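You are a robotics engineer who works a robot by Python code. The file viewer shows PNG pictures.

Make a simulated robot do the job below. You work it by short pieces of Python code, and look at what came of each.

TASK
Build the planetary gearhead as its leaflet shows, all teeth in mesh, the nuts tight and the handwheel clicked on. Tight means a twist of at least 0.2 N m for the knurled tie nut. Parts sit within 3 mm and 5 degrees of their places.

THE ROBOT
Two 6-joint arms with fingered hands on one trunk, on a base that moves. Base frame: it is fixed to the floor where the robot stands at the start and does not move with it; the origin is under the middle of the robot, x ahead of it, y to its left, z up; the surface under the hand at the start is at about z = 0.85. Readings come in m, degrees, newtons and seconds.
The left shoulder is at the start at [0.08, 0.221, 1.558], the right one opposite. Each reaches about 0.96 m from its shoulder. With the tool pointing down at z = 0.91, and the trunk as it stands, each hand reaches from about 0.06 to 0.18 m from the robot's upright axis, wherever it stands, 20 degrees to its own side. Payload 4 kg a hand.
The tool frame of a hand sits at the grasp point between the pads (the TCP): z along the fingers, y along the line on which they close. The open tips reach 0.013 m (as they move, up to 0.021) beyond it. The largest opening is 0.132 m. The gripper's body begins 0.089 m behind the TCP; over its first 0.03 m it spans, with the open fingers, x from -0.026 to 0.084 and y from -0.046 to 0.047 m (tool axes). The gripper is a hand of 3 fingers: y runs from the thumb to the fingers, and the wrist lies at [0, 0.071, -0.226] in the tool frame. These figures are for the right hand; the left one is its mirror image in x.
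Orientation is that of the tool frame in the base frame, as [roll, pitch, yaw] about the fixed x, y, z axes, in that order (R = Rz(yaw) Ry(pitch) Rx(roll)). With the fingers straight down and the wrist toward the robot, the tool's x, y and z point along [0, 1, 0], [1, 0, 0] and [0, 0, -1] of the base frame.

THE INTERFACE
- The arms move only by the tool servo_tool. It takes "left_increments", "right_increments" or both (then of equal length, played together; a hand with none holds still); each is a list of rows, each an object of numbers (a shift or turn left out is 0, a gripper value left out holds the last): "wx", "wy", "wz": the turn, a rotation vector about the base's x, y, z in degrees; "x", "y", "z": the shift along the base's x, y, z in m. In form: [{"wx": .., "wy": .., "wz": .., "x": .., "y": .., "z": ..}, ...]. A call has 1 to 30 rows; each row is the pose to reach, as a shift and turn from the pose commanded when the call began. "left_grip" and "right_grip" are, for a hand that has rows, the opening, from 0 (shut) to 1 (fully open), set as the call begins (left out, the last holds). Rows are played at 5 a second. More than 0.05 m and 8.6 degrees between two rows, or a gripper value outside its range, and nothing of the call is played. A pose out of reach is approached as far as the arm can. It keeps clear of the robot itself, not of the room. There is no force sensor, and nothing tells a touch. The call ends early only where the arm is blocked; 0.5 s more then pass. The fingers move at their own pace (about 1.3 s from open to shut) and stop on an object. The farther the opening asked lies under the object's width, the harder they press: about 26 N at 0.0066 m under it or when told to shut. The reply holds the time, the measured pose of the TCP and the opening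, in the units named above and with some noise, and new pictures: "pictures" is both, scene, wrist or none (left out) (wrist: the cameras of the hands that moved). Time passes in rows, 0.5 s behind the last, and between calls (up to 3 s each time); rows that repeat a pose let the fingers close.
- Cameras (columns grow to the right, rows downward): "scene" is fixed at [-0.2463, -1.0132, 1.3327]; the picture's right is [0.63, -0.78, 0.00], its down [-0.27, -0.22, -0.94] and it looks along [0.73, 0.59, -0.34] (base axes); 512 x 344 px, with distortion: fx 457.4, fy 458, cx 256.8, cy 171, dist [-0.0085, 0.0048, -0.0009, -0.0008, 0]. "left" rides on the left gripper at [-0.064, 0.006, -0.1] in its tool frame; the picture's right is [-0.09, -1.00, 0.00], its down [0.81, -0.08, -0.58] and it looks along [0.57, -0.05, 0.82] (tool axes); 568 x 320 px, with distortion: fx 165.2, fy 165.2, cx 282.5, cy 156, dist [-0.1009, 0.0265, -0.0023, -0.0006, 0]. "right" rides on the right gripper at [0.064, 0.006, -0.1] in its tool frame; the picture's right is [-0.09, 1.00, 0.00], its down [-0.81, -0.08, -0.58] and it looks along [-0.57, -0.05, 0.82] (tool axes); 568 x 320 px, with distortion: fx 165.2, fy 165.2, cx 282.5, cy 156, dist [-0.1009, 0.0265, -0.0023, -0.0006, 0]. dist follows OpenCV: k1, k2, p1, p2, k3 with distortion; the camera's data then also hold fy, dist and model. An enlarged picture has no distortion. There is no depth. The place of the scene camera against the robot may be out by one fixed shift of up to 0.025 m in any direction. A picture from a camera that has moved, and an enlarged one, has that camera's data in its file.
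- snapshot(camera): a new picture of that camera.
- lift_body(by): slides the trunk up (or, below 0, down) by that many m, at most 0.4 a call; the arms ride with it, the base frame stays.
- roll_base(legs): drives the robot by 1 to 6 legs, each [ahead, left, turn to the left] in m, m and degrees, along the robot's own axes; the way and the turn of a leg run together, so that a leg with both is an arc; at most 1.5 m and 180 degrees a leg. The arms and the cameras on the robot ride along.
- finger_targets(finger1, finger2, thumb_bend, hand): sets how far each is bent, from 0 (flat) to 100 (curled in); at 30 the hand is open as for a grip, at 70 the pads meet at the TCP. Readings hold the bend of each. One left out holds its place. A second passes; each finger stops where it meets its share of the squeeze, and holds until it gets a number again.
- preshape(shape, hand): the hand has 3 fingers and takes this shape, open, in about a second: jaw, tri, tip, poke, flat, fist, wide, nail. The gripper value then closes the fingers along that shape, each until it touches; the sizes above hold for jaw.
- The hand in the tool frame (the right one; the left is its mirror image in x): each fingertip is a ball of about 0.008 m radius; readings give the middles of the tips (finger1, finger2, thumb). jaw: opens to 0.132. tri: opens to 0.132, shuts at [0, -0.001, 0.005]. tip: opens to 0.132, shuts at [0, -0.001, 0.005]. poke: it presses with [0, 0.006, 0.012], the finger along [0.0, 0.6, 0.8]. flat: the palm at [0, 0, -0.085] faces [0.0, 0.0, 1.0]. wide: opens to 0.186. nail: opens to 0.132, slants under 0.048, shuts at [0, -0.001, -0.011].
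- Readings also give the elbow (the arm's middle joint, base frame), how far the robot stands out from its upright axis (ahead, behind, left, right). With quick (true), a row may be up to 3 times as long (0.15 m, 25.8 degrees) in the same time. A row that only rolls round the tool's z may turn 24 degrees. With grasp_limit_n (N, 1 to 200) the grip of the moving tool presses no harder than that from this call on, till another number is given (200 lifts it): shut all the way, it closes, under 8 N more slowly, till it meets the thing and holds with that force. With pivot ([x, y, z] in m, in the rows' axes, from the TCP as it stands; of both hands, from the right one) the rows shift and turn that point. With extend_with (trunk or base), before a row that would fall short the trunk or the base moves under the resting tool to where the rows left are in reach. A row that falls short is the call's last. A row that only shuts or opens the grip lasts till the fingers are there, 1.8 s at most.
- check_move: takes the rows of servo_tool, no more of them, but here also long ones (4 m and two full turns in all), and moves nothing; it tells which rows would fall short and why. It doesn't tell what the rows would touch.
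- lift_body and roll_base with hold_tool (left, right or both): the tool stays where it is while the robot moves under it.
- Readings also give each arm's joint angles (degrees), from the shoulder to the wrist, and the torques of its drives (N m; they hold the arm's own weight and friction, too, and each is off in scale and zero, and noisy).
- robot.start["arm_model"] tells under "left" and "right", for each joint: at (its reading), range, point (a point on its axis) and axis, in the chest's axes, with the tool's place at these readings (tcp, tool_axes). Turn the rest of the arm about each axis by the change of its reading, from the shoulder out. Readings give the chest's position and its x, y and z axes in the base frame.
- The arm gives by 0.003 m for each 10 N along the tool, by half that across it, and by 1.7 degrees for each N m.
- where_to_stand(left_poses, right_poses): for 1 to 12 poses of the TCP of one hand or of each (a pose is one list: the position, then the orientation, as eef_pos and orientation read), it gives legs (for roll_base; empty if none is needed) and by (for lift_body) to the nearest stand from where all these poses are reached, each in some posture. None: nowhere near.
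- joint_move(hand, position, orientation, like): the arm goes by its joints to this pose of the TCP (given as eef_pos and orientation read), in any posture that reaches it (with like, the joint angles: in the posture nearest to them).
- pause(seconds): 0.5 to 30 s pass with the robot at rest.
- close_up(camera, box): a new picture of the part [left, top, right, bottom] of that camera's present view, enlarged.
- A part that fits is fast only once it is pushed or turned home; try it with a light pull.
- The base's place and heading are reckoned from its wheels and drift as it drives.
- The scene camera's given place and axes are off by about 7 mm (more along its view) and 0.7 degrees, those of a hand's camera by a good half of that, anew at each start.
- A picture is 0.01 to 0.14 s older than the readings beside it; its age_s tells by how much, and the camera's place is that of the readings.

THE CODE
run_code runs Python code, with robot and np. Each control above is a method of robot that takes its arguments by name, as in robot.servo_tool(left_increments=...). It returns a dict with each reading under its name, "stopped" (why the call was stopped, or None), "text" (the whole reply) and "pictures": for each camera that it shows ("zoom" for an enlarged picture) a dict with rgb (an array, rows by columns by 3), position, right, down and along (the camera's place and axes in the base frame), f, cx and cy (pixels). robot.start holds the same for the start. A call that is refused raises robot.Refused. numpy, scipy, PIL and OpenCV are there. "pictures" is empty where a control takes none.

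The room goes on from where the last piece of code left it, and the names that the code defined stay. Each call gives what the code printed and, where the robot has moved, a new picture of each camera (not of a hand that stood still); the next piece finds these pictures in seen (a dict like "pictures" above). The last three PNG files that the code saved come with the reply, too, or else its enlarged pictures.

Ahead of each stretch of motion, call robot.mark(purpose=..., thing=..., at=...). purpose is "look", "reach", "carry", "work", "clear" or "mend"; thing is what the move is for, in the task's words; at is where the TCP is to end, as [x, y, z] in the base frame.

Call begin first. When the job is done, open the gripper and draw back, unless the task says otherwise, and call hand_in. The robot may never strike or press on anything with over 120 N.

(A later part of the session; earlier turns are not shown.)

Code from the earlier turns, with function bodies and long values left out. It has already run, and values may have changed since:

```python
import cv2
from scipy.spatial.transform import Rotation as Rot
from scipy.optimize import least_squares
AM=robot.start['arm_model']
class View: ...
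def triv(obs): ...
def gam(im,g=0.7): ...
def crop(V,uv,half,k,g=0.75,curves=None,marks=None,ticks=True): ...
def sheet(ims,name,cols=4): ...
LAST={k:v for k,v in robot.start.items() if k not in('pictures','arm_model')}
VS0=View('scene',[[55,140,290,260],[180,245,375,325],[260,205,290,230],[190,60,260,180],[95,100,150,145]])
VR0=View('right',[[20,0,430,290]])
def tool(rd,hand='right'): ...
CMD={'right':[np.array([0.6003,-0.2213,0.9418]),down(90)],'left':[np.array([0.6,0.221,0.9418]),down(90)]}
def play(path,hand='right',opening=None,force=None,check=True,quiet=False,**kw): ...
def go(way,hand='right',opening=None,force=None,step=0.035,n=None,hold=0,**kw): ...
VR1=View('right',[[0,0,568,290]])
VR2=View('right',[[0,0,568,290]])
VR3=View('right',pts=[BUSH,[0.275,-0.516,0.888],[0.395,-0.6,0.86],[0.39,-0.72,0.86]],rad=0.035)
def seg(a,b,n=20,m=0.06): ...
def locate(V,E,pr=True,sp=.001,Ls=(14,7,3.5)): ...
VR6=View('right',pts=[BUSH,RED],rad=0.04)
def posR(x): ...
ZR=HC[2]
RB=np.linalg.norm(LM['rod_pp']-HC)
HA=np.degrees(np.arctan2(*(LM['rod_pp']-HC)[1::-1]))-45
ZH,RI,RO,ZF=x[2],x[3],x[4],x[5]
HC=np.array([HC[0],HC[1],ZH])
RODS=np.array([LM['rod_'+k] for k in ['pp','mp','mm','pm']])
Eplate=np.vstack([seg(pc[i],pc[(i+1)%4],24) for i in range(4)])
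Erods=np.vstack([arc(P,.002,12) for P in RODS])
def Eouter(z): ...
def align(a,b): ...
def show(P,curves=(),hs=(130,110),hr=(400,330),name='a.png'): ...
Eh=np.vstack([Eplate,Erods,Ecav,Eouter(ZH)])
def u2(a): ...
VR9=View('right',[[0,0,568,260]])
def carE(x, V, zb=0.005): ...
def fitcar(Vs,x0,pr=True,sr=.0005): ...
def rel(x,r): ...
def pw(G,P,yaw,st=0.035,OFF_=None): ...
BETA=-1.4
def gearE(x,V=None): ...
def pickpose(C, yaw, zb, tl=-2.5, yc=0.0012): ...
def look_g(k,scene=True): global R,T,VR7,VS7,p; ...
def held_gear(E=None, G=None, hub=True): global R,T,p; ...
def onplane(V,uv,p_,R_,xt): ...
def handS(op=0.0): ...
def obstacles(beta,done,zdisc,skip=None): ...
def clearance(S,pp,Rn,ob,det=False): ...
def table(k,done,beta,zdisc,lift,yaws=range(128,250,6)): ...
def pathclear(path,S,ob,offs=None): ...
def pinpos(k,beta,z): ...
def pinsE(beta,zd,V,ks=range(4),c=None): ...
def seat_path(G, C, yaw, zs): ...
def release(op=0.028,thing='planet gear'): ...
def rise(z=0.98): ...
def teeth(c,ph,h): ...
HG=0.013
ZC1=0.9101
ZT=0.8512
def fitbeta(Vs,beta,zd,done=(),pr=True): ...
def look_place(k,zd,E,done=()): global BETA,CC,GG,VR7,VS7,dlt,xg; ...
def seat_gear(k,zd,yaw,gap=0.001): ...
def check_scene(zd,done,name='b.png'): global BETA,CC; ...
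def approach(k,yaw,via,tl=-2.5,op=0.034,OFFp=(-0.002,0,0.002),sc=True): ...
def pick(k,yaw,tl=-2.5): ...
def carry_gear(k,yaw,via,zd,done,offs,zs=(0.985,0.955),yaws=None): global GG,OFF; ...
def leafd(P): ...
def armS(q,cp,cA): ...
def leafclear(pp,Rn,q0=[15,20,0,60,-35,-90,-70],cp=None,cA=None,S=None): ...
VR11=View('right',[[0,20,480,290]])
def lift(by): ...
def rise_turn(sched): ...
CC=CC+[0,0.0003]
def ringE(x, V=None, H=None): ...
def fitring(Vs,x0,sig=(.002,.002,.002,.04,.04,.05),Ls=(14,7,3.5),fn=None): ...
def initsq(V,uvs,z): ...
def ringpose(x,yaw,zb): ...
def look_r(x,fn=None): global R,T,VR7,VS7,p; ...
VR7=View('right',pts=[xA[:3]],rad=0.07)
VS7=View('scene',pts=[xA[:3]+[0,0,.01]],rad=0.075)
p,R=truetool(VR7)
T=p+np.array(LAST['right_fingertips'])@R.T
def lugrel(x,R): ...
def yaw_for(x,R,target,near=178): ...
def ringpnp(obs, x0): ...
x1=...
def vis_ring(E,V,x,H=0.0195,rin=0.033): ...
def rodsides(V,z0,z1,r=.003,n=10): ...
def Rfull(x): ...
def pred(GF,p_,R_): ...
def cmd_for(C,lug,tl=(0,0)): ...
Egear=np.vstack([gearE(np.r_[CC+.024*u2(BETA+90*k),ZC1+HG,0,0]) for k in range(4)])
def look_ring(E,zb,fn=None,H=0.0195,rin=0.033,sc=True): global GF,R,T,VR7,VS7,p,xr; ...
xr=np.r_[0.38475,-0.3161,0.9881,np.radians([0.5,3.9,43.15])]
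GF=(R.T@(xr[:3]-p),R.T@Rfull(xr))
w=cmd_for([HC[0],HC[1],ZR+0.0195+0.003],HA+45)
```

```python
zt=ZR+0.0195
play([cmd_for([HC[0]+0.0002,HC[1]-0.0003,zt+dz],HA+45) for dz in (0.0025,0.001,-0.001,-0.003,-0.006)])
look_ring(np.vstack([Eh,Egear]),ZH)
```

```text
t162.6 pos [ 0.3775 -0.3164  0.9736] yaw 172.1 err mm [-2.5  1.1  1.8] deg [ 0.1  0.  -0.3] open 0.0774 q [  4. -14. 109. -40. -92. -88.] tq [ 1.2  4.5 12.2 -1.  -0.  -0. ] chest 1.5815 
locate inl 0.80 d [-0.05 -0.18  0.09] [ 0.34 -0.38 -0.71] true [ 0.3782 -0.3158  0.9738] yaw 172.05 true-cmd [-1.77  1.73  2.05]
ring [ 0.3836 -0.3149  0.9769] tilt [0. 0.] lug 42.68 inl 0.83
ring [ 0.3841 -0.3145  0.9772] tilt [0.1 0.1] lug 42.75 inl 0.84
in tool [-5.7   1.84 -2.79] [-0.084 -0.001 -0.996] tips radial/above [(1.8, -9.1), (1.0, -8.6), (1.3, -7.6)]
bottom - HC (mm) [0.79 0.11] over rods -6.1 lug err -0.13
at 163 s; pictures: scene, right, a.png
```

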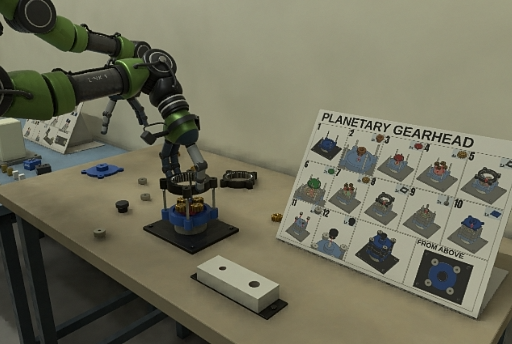

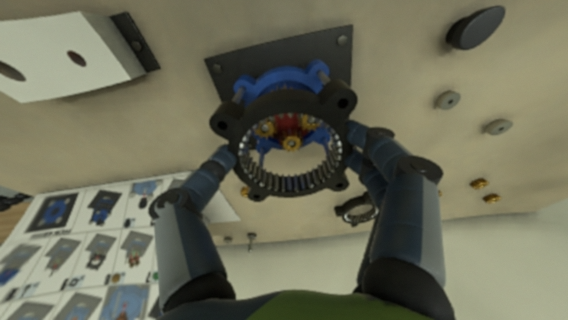

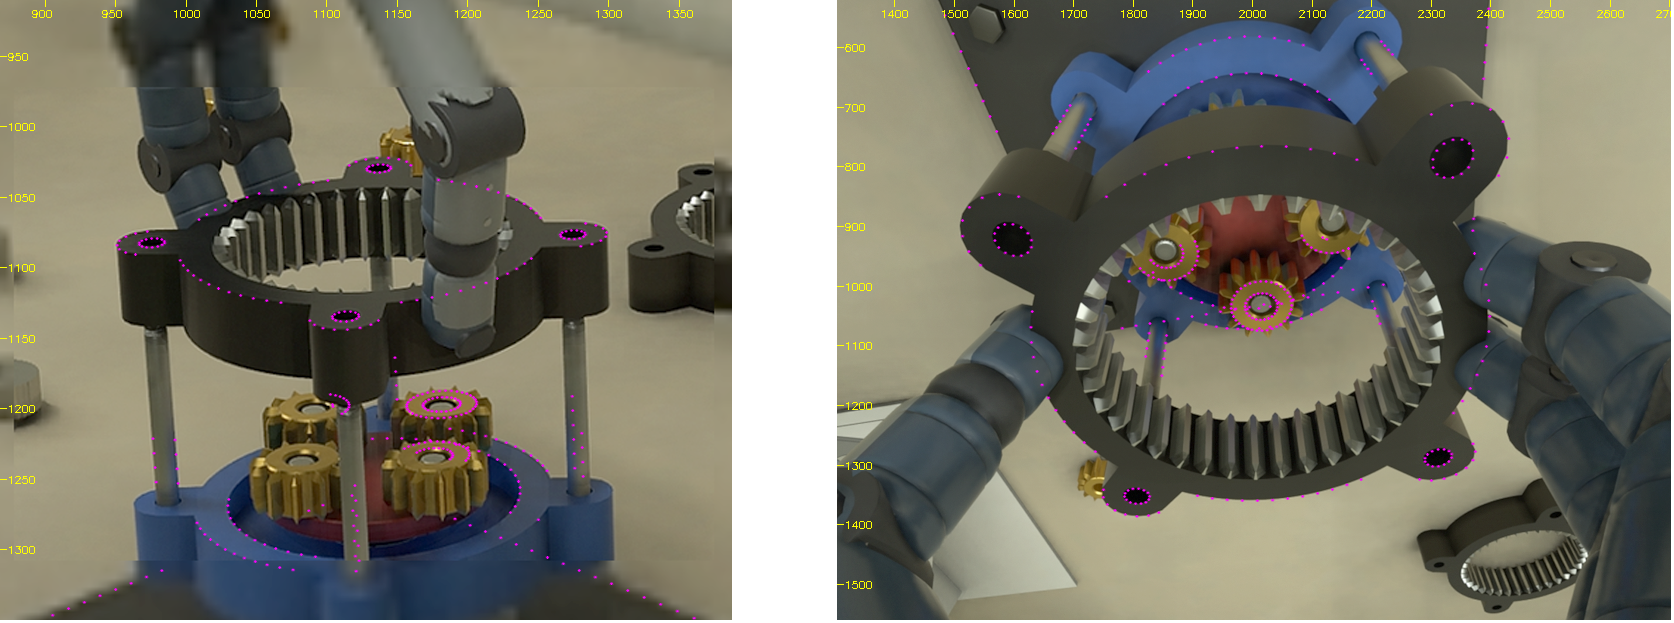

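```python
play([cmd_for([HC[0]-0.0002,HC[1],z],HA+45) for z in (0.973,0.966,0.958,0.951,0.946,0.9435,0.942,0.9405,0.939,0.9375)])
look_ring(np.vstack([Eh]),ZH)
```

```text
t165.0 pos [ 0.3768 -0.3154  0.9348] yaw 172.1 err mm [-2.2  2.2  2.6] deg [ 0.2  0.1 -0.4] open 0.0778 q [  5. -14. 102. -40. -87. -83.] tq [ 1.   4.8 11.9 -1.1 -0.5 -0. ] chest 1.5815 
locate inl 0.72 d [-0.02 -0.15  0.05] [0.69 1.86 0.29] true [ 0.377  -0.3161  0.9344] yaw 172.11 true-cmd [-2.    1.5   2.22]
ring [ 0.3827 -0.3152  0.9372] tilt [-0.1 -0.2] lug 42.83 inl 0.68
ring [ 0.3826 -0.3151  0.9373] tilt [-0. -0.] lug 42.67 inl 0.68
in tool [-5.71  1.73 -2.37] [-0.08   0.    -0.997] tips radial/above [(1.9, -8.5), (1.2, -8.1), (1.2, -7.2)]
bottom - HC (mm) [-0.37 -0.38] over rods -46.0 lug err -0.09
at 165 s; pictures: scene, right, a.png
```

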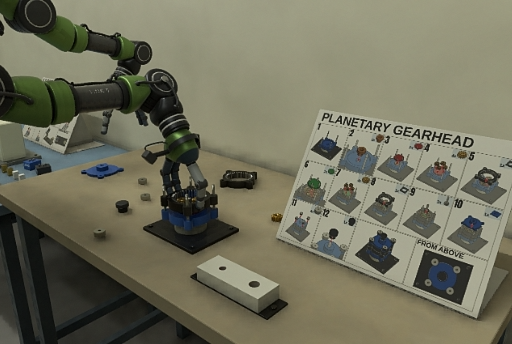

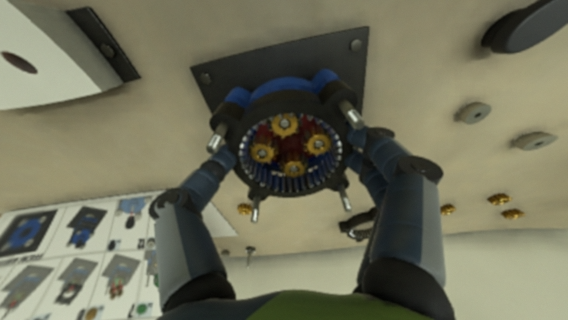

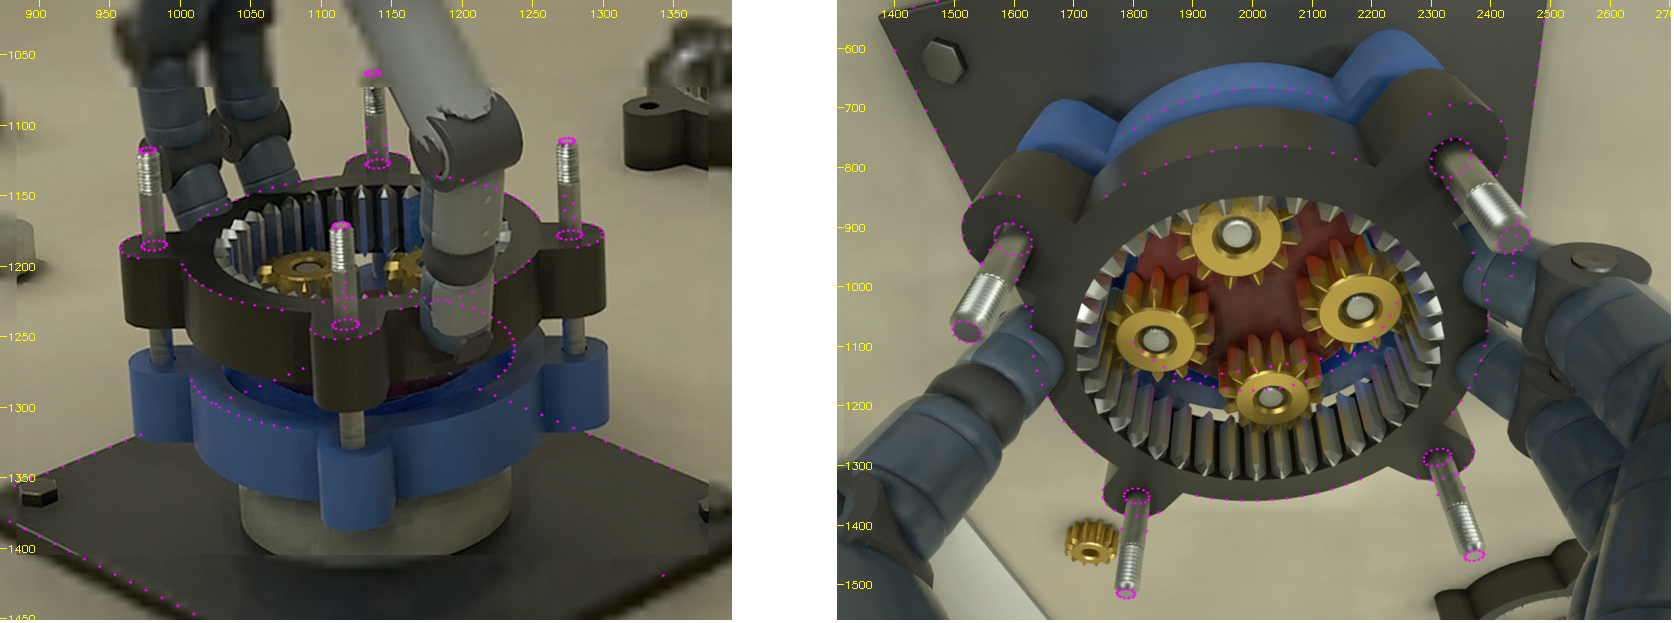

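```python
play([cmd_for([HC[0],HC[1],z],HA+45) for z in (0.9345,0.931,0.928,0.9255,0.9238)])
release(0.108,'ring gear')
rise(0.985)
VR7=View('right',pts=[HC],rad=0.085);VS7=View('scene',pts=[HC+[0,0,.02]],rad=0.075)
x1=fitring([VS7],np.r_[HC[:2],0.9238,0,0,np.radians(HA+45)],sig=(.0005,.0005,.002,.01,.01,.01))
p,R=locate(VR7,np.vstack([Eplate,Erods,Eouter(x1[2])]))
show(HC+[0,0,.02],[ringE(x1)],hs=(200,160),hr=(480,380))
```

```text
t166.4 pos [ 0.3771 -0.316   0.9227] yaw 172.6 err mm [-2.3  1.3  3.9] deg [-0.1  0.   0. ] open 0.0777 q [  4. -14. 100. -40. -85. -82.] tq [ 0.9  4.1  9.7 -0.3 -0.5 -0.3] chest 1.5813 
ring [ 0.3833 -0.315   0.9243] tilt [-0.1  0.1] lug 43.11 inl 0.74
locate inl 0.71 d [-0.06  0.04  0.04] [0.69 0.96 0.6 ] true [ 0.3774 -0.3158  0.9865] yaw 172.58 true-cmd [-1.95  1.44  1.55]
at 169 s; pictures: scene, right, a.png
```

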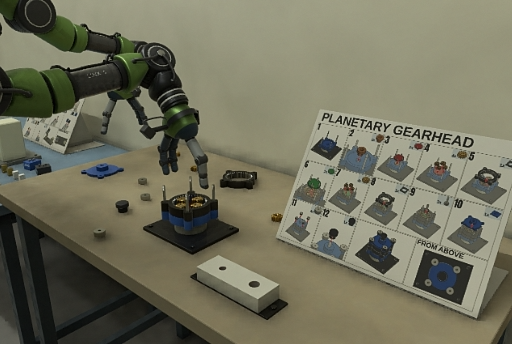

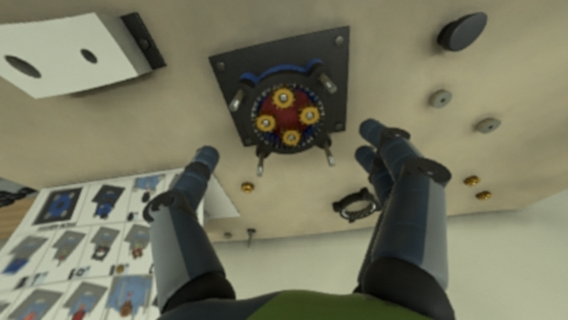

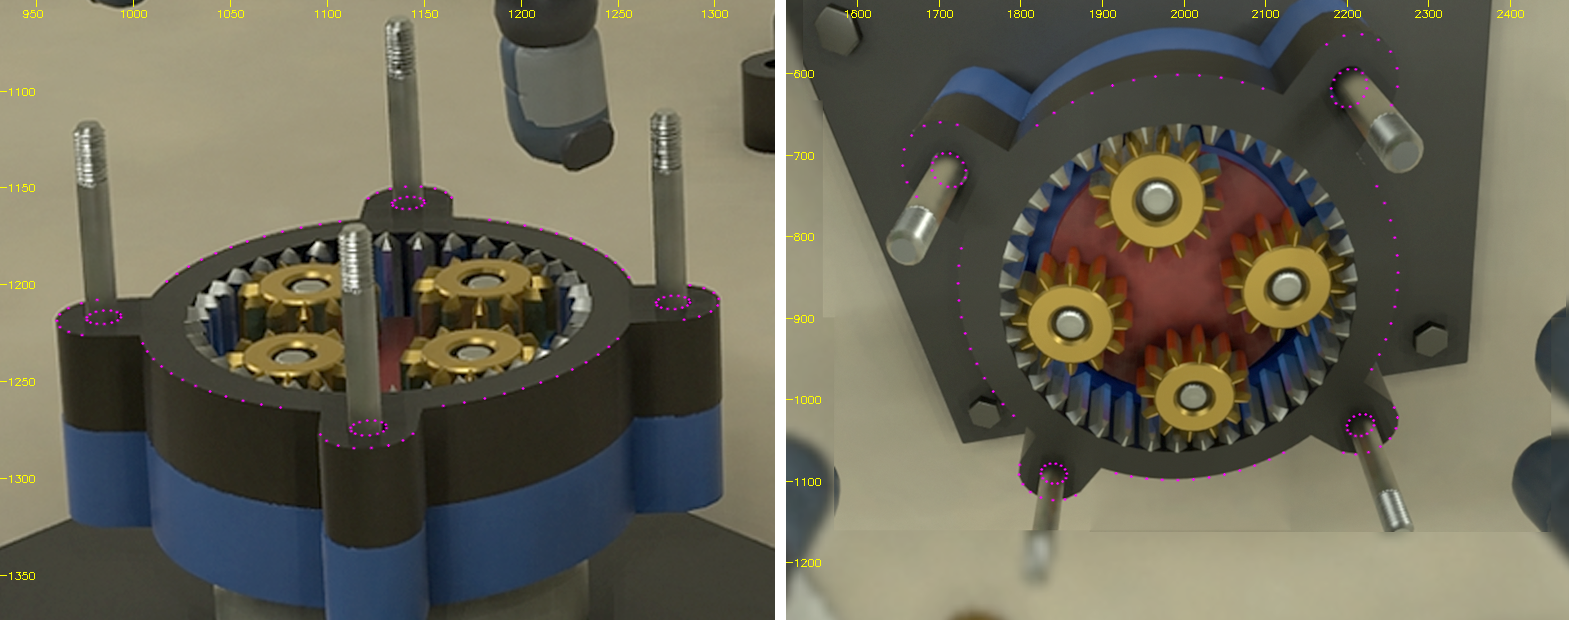

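```python
ZR1=0.9242
BETA,CC=fitbeta([VR7,VS7],BETA,ZC1,[0,1,2,3])
VR13=VR7;VR13.addpts([[0.73,-0.57,0.87]],0.12)
Vs={k:v for k,v in globals().items() if isinstance(v,View)}
ims=[]
for k,V in Vs.items():
    uv=V.proj(np.array([0.735,-0.57,0.87]))[0];R_,t_=V.pose();ok=(0<uv[0]<V.W and 0<uv[1]<V.H)
    print(k,V.cam,t_.round(3),uv.round(0),V.w[int(uv[1]),int(uv[0])] if ok else None)
    if ok and V.w[int(uv[1]),int(uv[0])]>0 and k not in('VR7','V'):
        im=crop(V,uv,(220,150),1.3);cv2.putText(im,k,(20,60),0,1,(255,0,0),2);ims.append(im)
sheet(ims,'a.png',3)
```

```text
beta -2.1 centre [-0.04 -0.22] dz 0.24 inl 0.74
VS0 scene [-0.247 -1.023  1.332] [2185. 1226.] 0.0
VR0 right [ 0.604 -0.152  1.045] [2413. 1715.] 67.59375
VL0 left [0.605 0.157 1.043] [2179. 3569.] None
V right [ 0.222 -0.546  0.982] [3152. 1879.] 0.0
VR1 right [ 0.449 -0.24   1.091] [1720. 1510.] 80.0
VR2 right [ 0.284 -0.381  1.11 ] [1654. 1629.] 57.875
VS2 scene [-0.247 -1.023  1.332] [2185. 1226.] 0.0
VR3 right [ 0.202 -0.591  1.016] [2173. 1920.] 0.0
VS3 scene [-0.247 -1.023  1.332] [2185. 1226.] 0.0
VR4 right [ 0.203 -0.589  0.998] [2177. 1971.] 0.0
VS4 scene [-0.247 -1.023  1.332] [2185. 1226.] 0.0
VR5 right [ 0.204 -0.59   1.016] [2171. 1918.] 0.0
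VS5 scene [-0.247 -1.023  1.332] [2185. 1226.] 0.0
VR6 right [ 0.222 -0.546  0.982] [3152. 1879.] 0.0
VS6 scene [-0.247 -1.023  1.332] [2185. 1226.] 0.0
VR7 right [ 0.301 -0.303  1.084] [1611. 1604.] 80.0
VS7 scene [-0.247 -1.023  1.332] [2185. 1226.] 0.0
VR8 right [ 0.205 -0.591  1.023] [2001. 1913.] 0.0
VS8 scene [-0.247 -1.023  1.332] [2185. 1226.] 0.0
VR9 right [ 0.31  -0.319  1.091] [1525. 1659.] 40.0
VR10 right [ 0.312 -0.319  1.09 ] [1526. 1659.] 0.0
VR11 right [ 0.359 -0.369  1.083] [ 356. 1182.] 40.0
VR12 right [ 0.312 -0.292  1.083] [1405. 1692.] 40.0
VR13 right [ 0.301 -0.303  1.084] [1611. 1604.] 80.0
at 169 s; pictures: a.png
```

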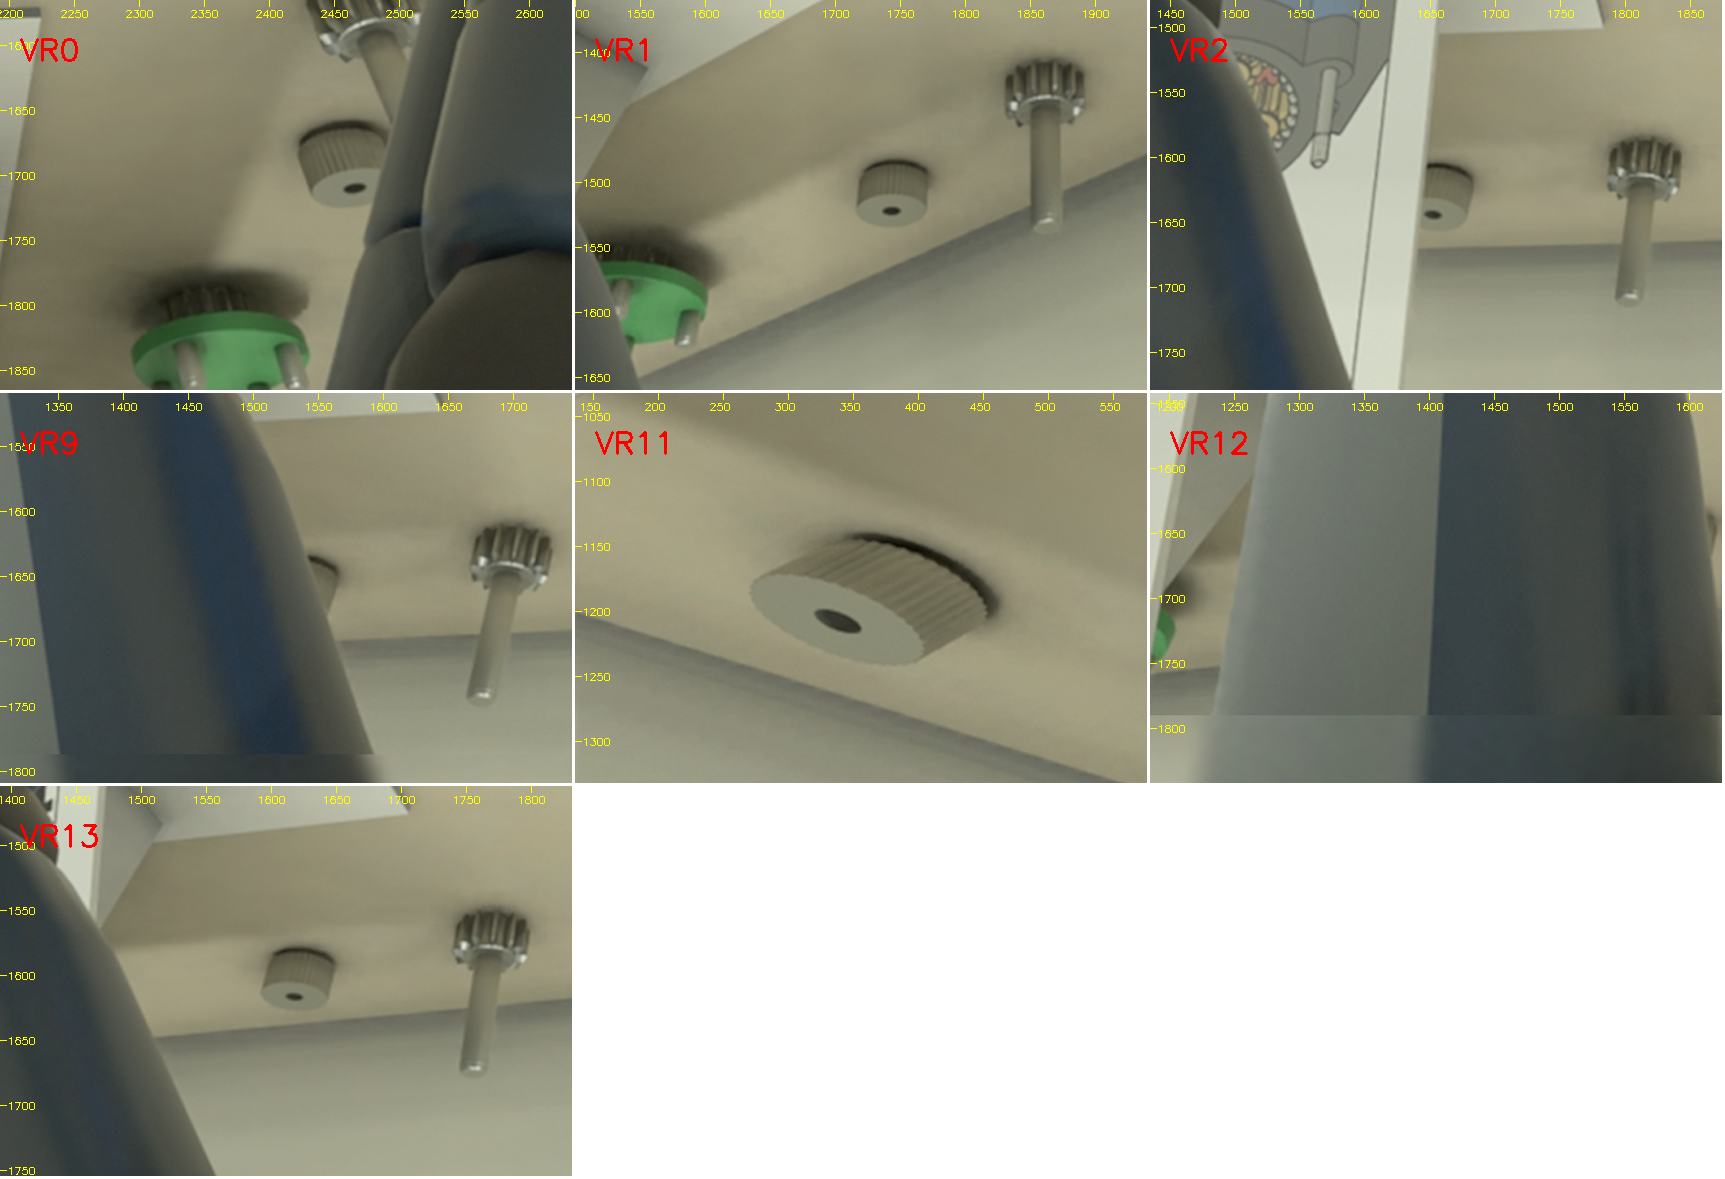

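```python
N4,e=triv([(VR0,(2465,1709)),(VR1,(1743,1521)),(VR2,(1653,1642)),(VR11,(338,1208)),(VR13,(1617,1616))]);print('nut',N4,e*1e3)
SS,e=triv([(VR1,(1862,1533)),(VR2,(1802,1706)),(VR9,(1674,1742)),(VR13,(1756,1672))]);print('shaft top',SS,e*1e3)
sheet([crop(VR0,(2300,1750),(350,260),1.2),crop(VR1,(1500,1500),(350,260),1.2),crop(VR0,(2365,1830),(105,78),4),crop(VR1,(1560,1590),(105,78),4)],'a.png',2)
sheet([crop(VS0,(2300,1200),(780,620),0.9)],'b.png')
```

```text
nut [ 0.7574 -0.5785  0.8649] [0.4652 0.5609 0.5408 0.2812 0.341 ]
shaft top [ 0.7473 -0.4974  0.902 ] [0.4489 0.7691 0.427  0.6975]
at 169 s; pictures: a.png, b.png
```

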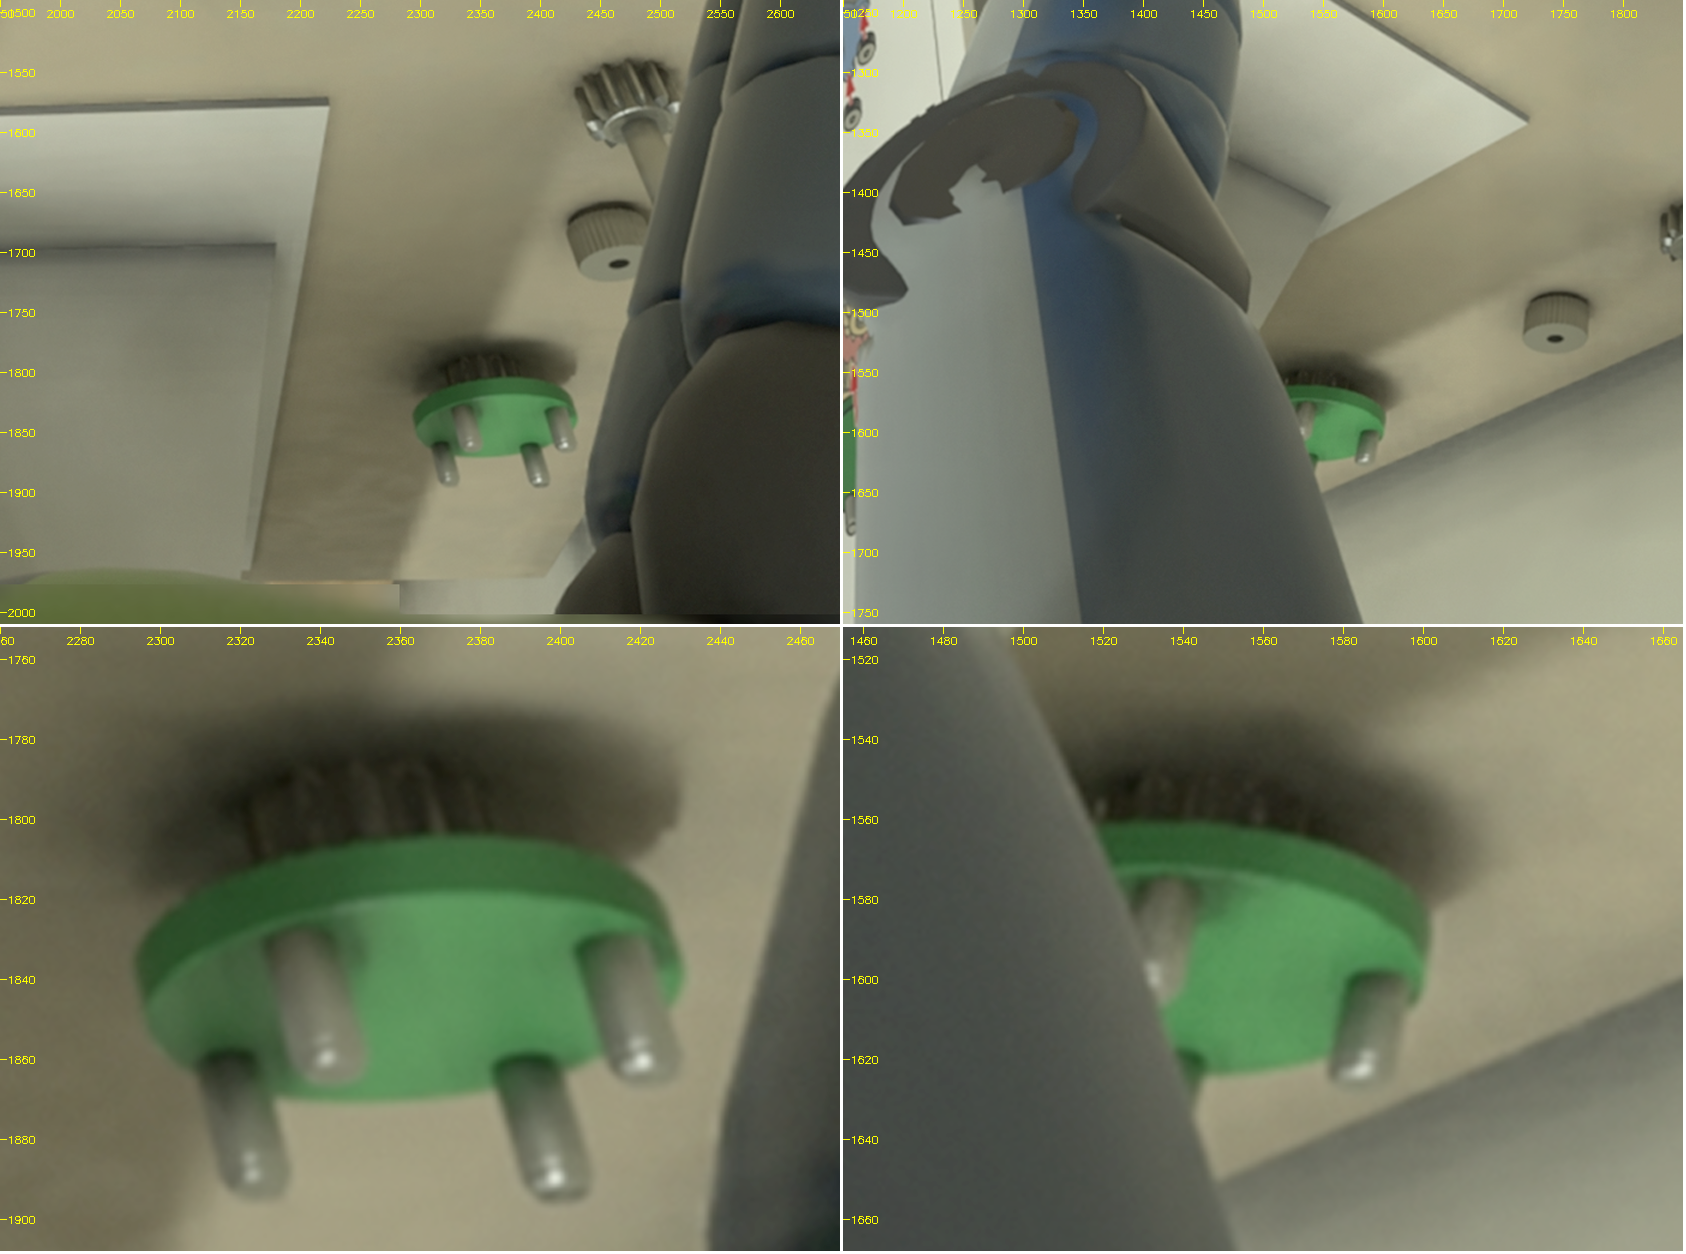

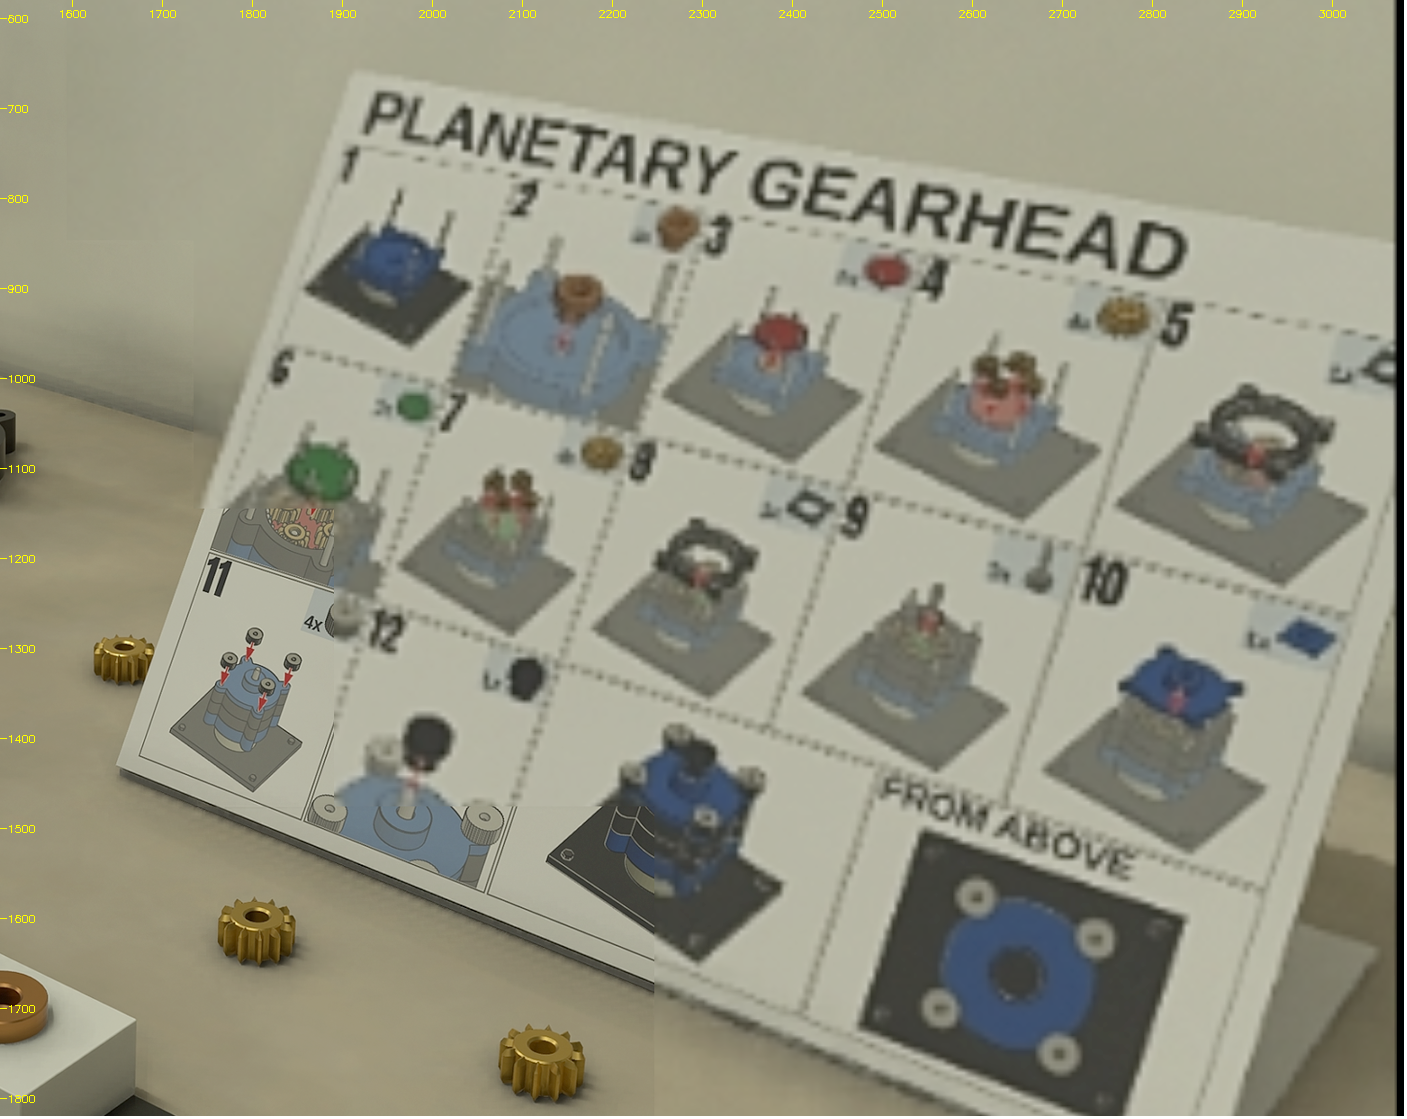

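```python
a,e=triv([(VR0,(2419,1860)),(VR1,(1586,1622))]);b,e2=triv([(VR0,(2341,1860)),(VR1,(1533,1599))]);print(a,e,b,e2,np.linalg.norm(a-b))
z=ZT+0.0135+0.006+0.0125
PP=np.array([VR0.onz(u,z) for u in [(2419,1860),(2341,1860),(2323,1889),(2398,1889)]]);print(PP,PP.mean(0))
print('plate',triv([(VR0,(2223,1578)),(VR1,(1720,1341)),(VR13,(1706,1473)),(VR2,(1783,1497))]))
print('gusset',triv([(VR0,(2180,1695)),(VR1,(1556,1413)),(VR13,(1513,1484))]))
print('back edge',[V.onz(u,ZT).round(3) for V,u in [(VR13,(1510,1647)),(VR13,(1830,1617)),(VR2,(1640,1668)),(VR2,(1870,1663)),(VR1,(1555,1650)),(VR1,(1845,1585)),(VS0,(1530,1010)),(VS0,(1790,1065))]])
x0=initsq(VR0,[(2419,1860),(2341,1860),(2323,1889),(2398,1889)],z);x0[2]-=0.0125
xG=fitcar([VR0,VR1],np.r_[x0,0.0296]);xG0=fitcar([VR0],np.r_[x0,0.0296])
sheet([crop(VR0,(2365,1830),(105,78),4,curves=[carE(xG,VR0)[:,:3]]),crop(VR1,(1560,1590),(105,78),4,curves=[carE(xG,VR1)[:,:3]])],'a.png',2)
print(AM['right'])
```

```text
[ 0.7499 -0.6754  0.8822] [0.0003 0.0003] [ 0.7164 -0.6709  0.8824] [0.0007 0.0007] 0.03384170597770203
[[ 0.7494 -0.6733  0.8832]
 [ 0.7165 -0.6704  0.8832]
 [ 0.7127 -0.7038  0.8832]
 [ 0.7458 -0.7068  0.8832]] [ 0.7311 -0.6886  0.8832]
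plate (array([ 0.6632, -0.4968,  0.8533]), array([0.0007, 0.0002, 0.0004, 0.0005]))
gusset (array([ 0.6508, -0.5804,  0.8541]), array([0.0006, 0.0006, 0.0003]))
back edge [array([ 0.808, -0.67 ,  0.851]), array([ 0.814, -0.488,  0.851]), array([ 0.809, -0.603,  0.851]), array([ 0.814, -0.481,  0.851]), array([ 0.805, -0.78 ,  0.851]), array([ 0.867, -0.614,  0.851]), array([ 0.815, -0.153,  0.851]), array([ 0.833, -0.306,  0.851])]
carrier [ 0.7328 -0.6934  0.8706] tilt [-1.5 -0.2] pins 38.3 r 29.38 inl 0.71
carrier [ 0.732  -0.6896  0.872 ] tilt [-1.2 -0.3] pins 38.2 r 29.23 inl 0.92
{'at': [0.0, 38.75, 0.0, 37.33, 0.0, -115.94, 0.0], 'range': [[-107.0, 107.0], [-66.0, 124.0], [0.0, 0.0], [2.0, 147.0], [-164.0, 164.0], [-115.0, 115.0], [-172.0, 172.0]], 'point': [[0.074, -0.2208, 0.104], [0.0744, -0.2208, 0.0004], [0.1452, -0.2208, -0.0871], [0.3397, -0.2208, -0.2673], [0.437, -0.2208, -0.3301], [0.663, -0.2208, -0.3853], [0.6183, -0.2208, -0.4392]], 'axis': [[0.0036, 0.0, -1.0], [0.0, -1.0, 0.0], [0.0, 0.0, 0.0], [0.0, -1.0, 0.0], [0.9715, 0.0, -0.2371], [0.0, -1.0, 0.0001], [-0.6382, -0.0001, -0.7699]], 'slides': [False, False, False, False, False, False, False], 'tcp': [0.5936, -0.2209, -0.6113], 'tool_axes': [[0.0, 1.0, -0.0001], [1.0, 0.0, 0.0059], [0.0059, -0.0001, -1.0]]}
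at 169 s; pictures: a.png
```

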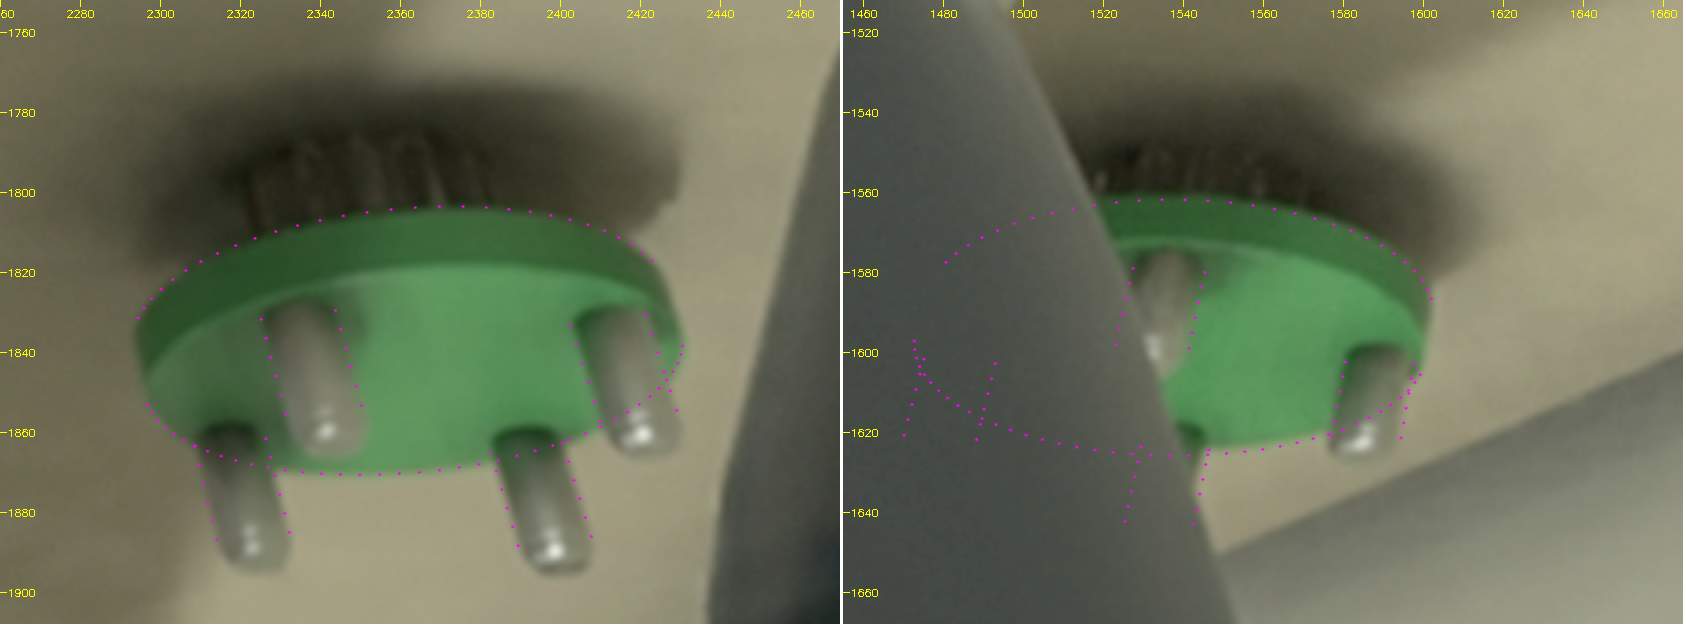

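```python
L=robot.snapshot(camera='left')['pictures']['left'];Rr=robot.snapshot(camera='right')['pictures']['right']
up=lambda im,k=1.6:gam(cv2.resize(im,None,fx=k,fy=k,interpolation=cv2.INTER_CUBIC),0.6)
sheet([up(L['rgb']),up(VR0.p['rgb']),up(VR11.p['rgb']),up(VR6.p['rgb']),up(VR3.p['rgb']),up(VR1.p['rgb'])],'a.png',2)
VS9=View('scene',boxes=[[0,0,260,344]])
sheet([crop(VS9,(780,1030),(780,1030),0.6,g=0.6)],'b.png')
```

```text
at 169 s; pictures: a.png, b.png
```

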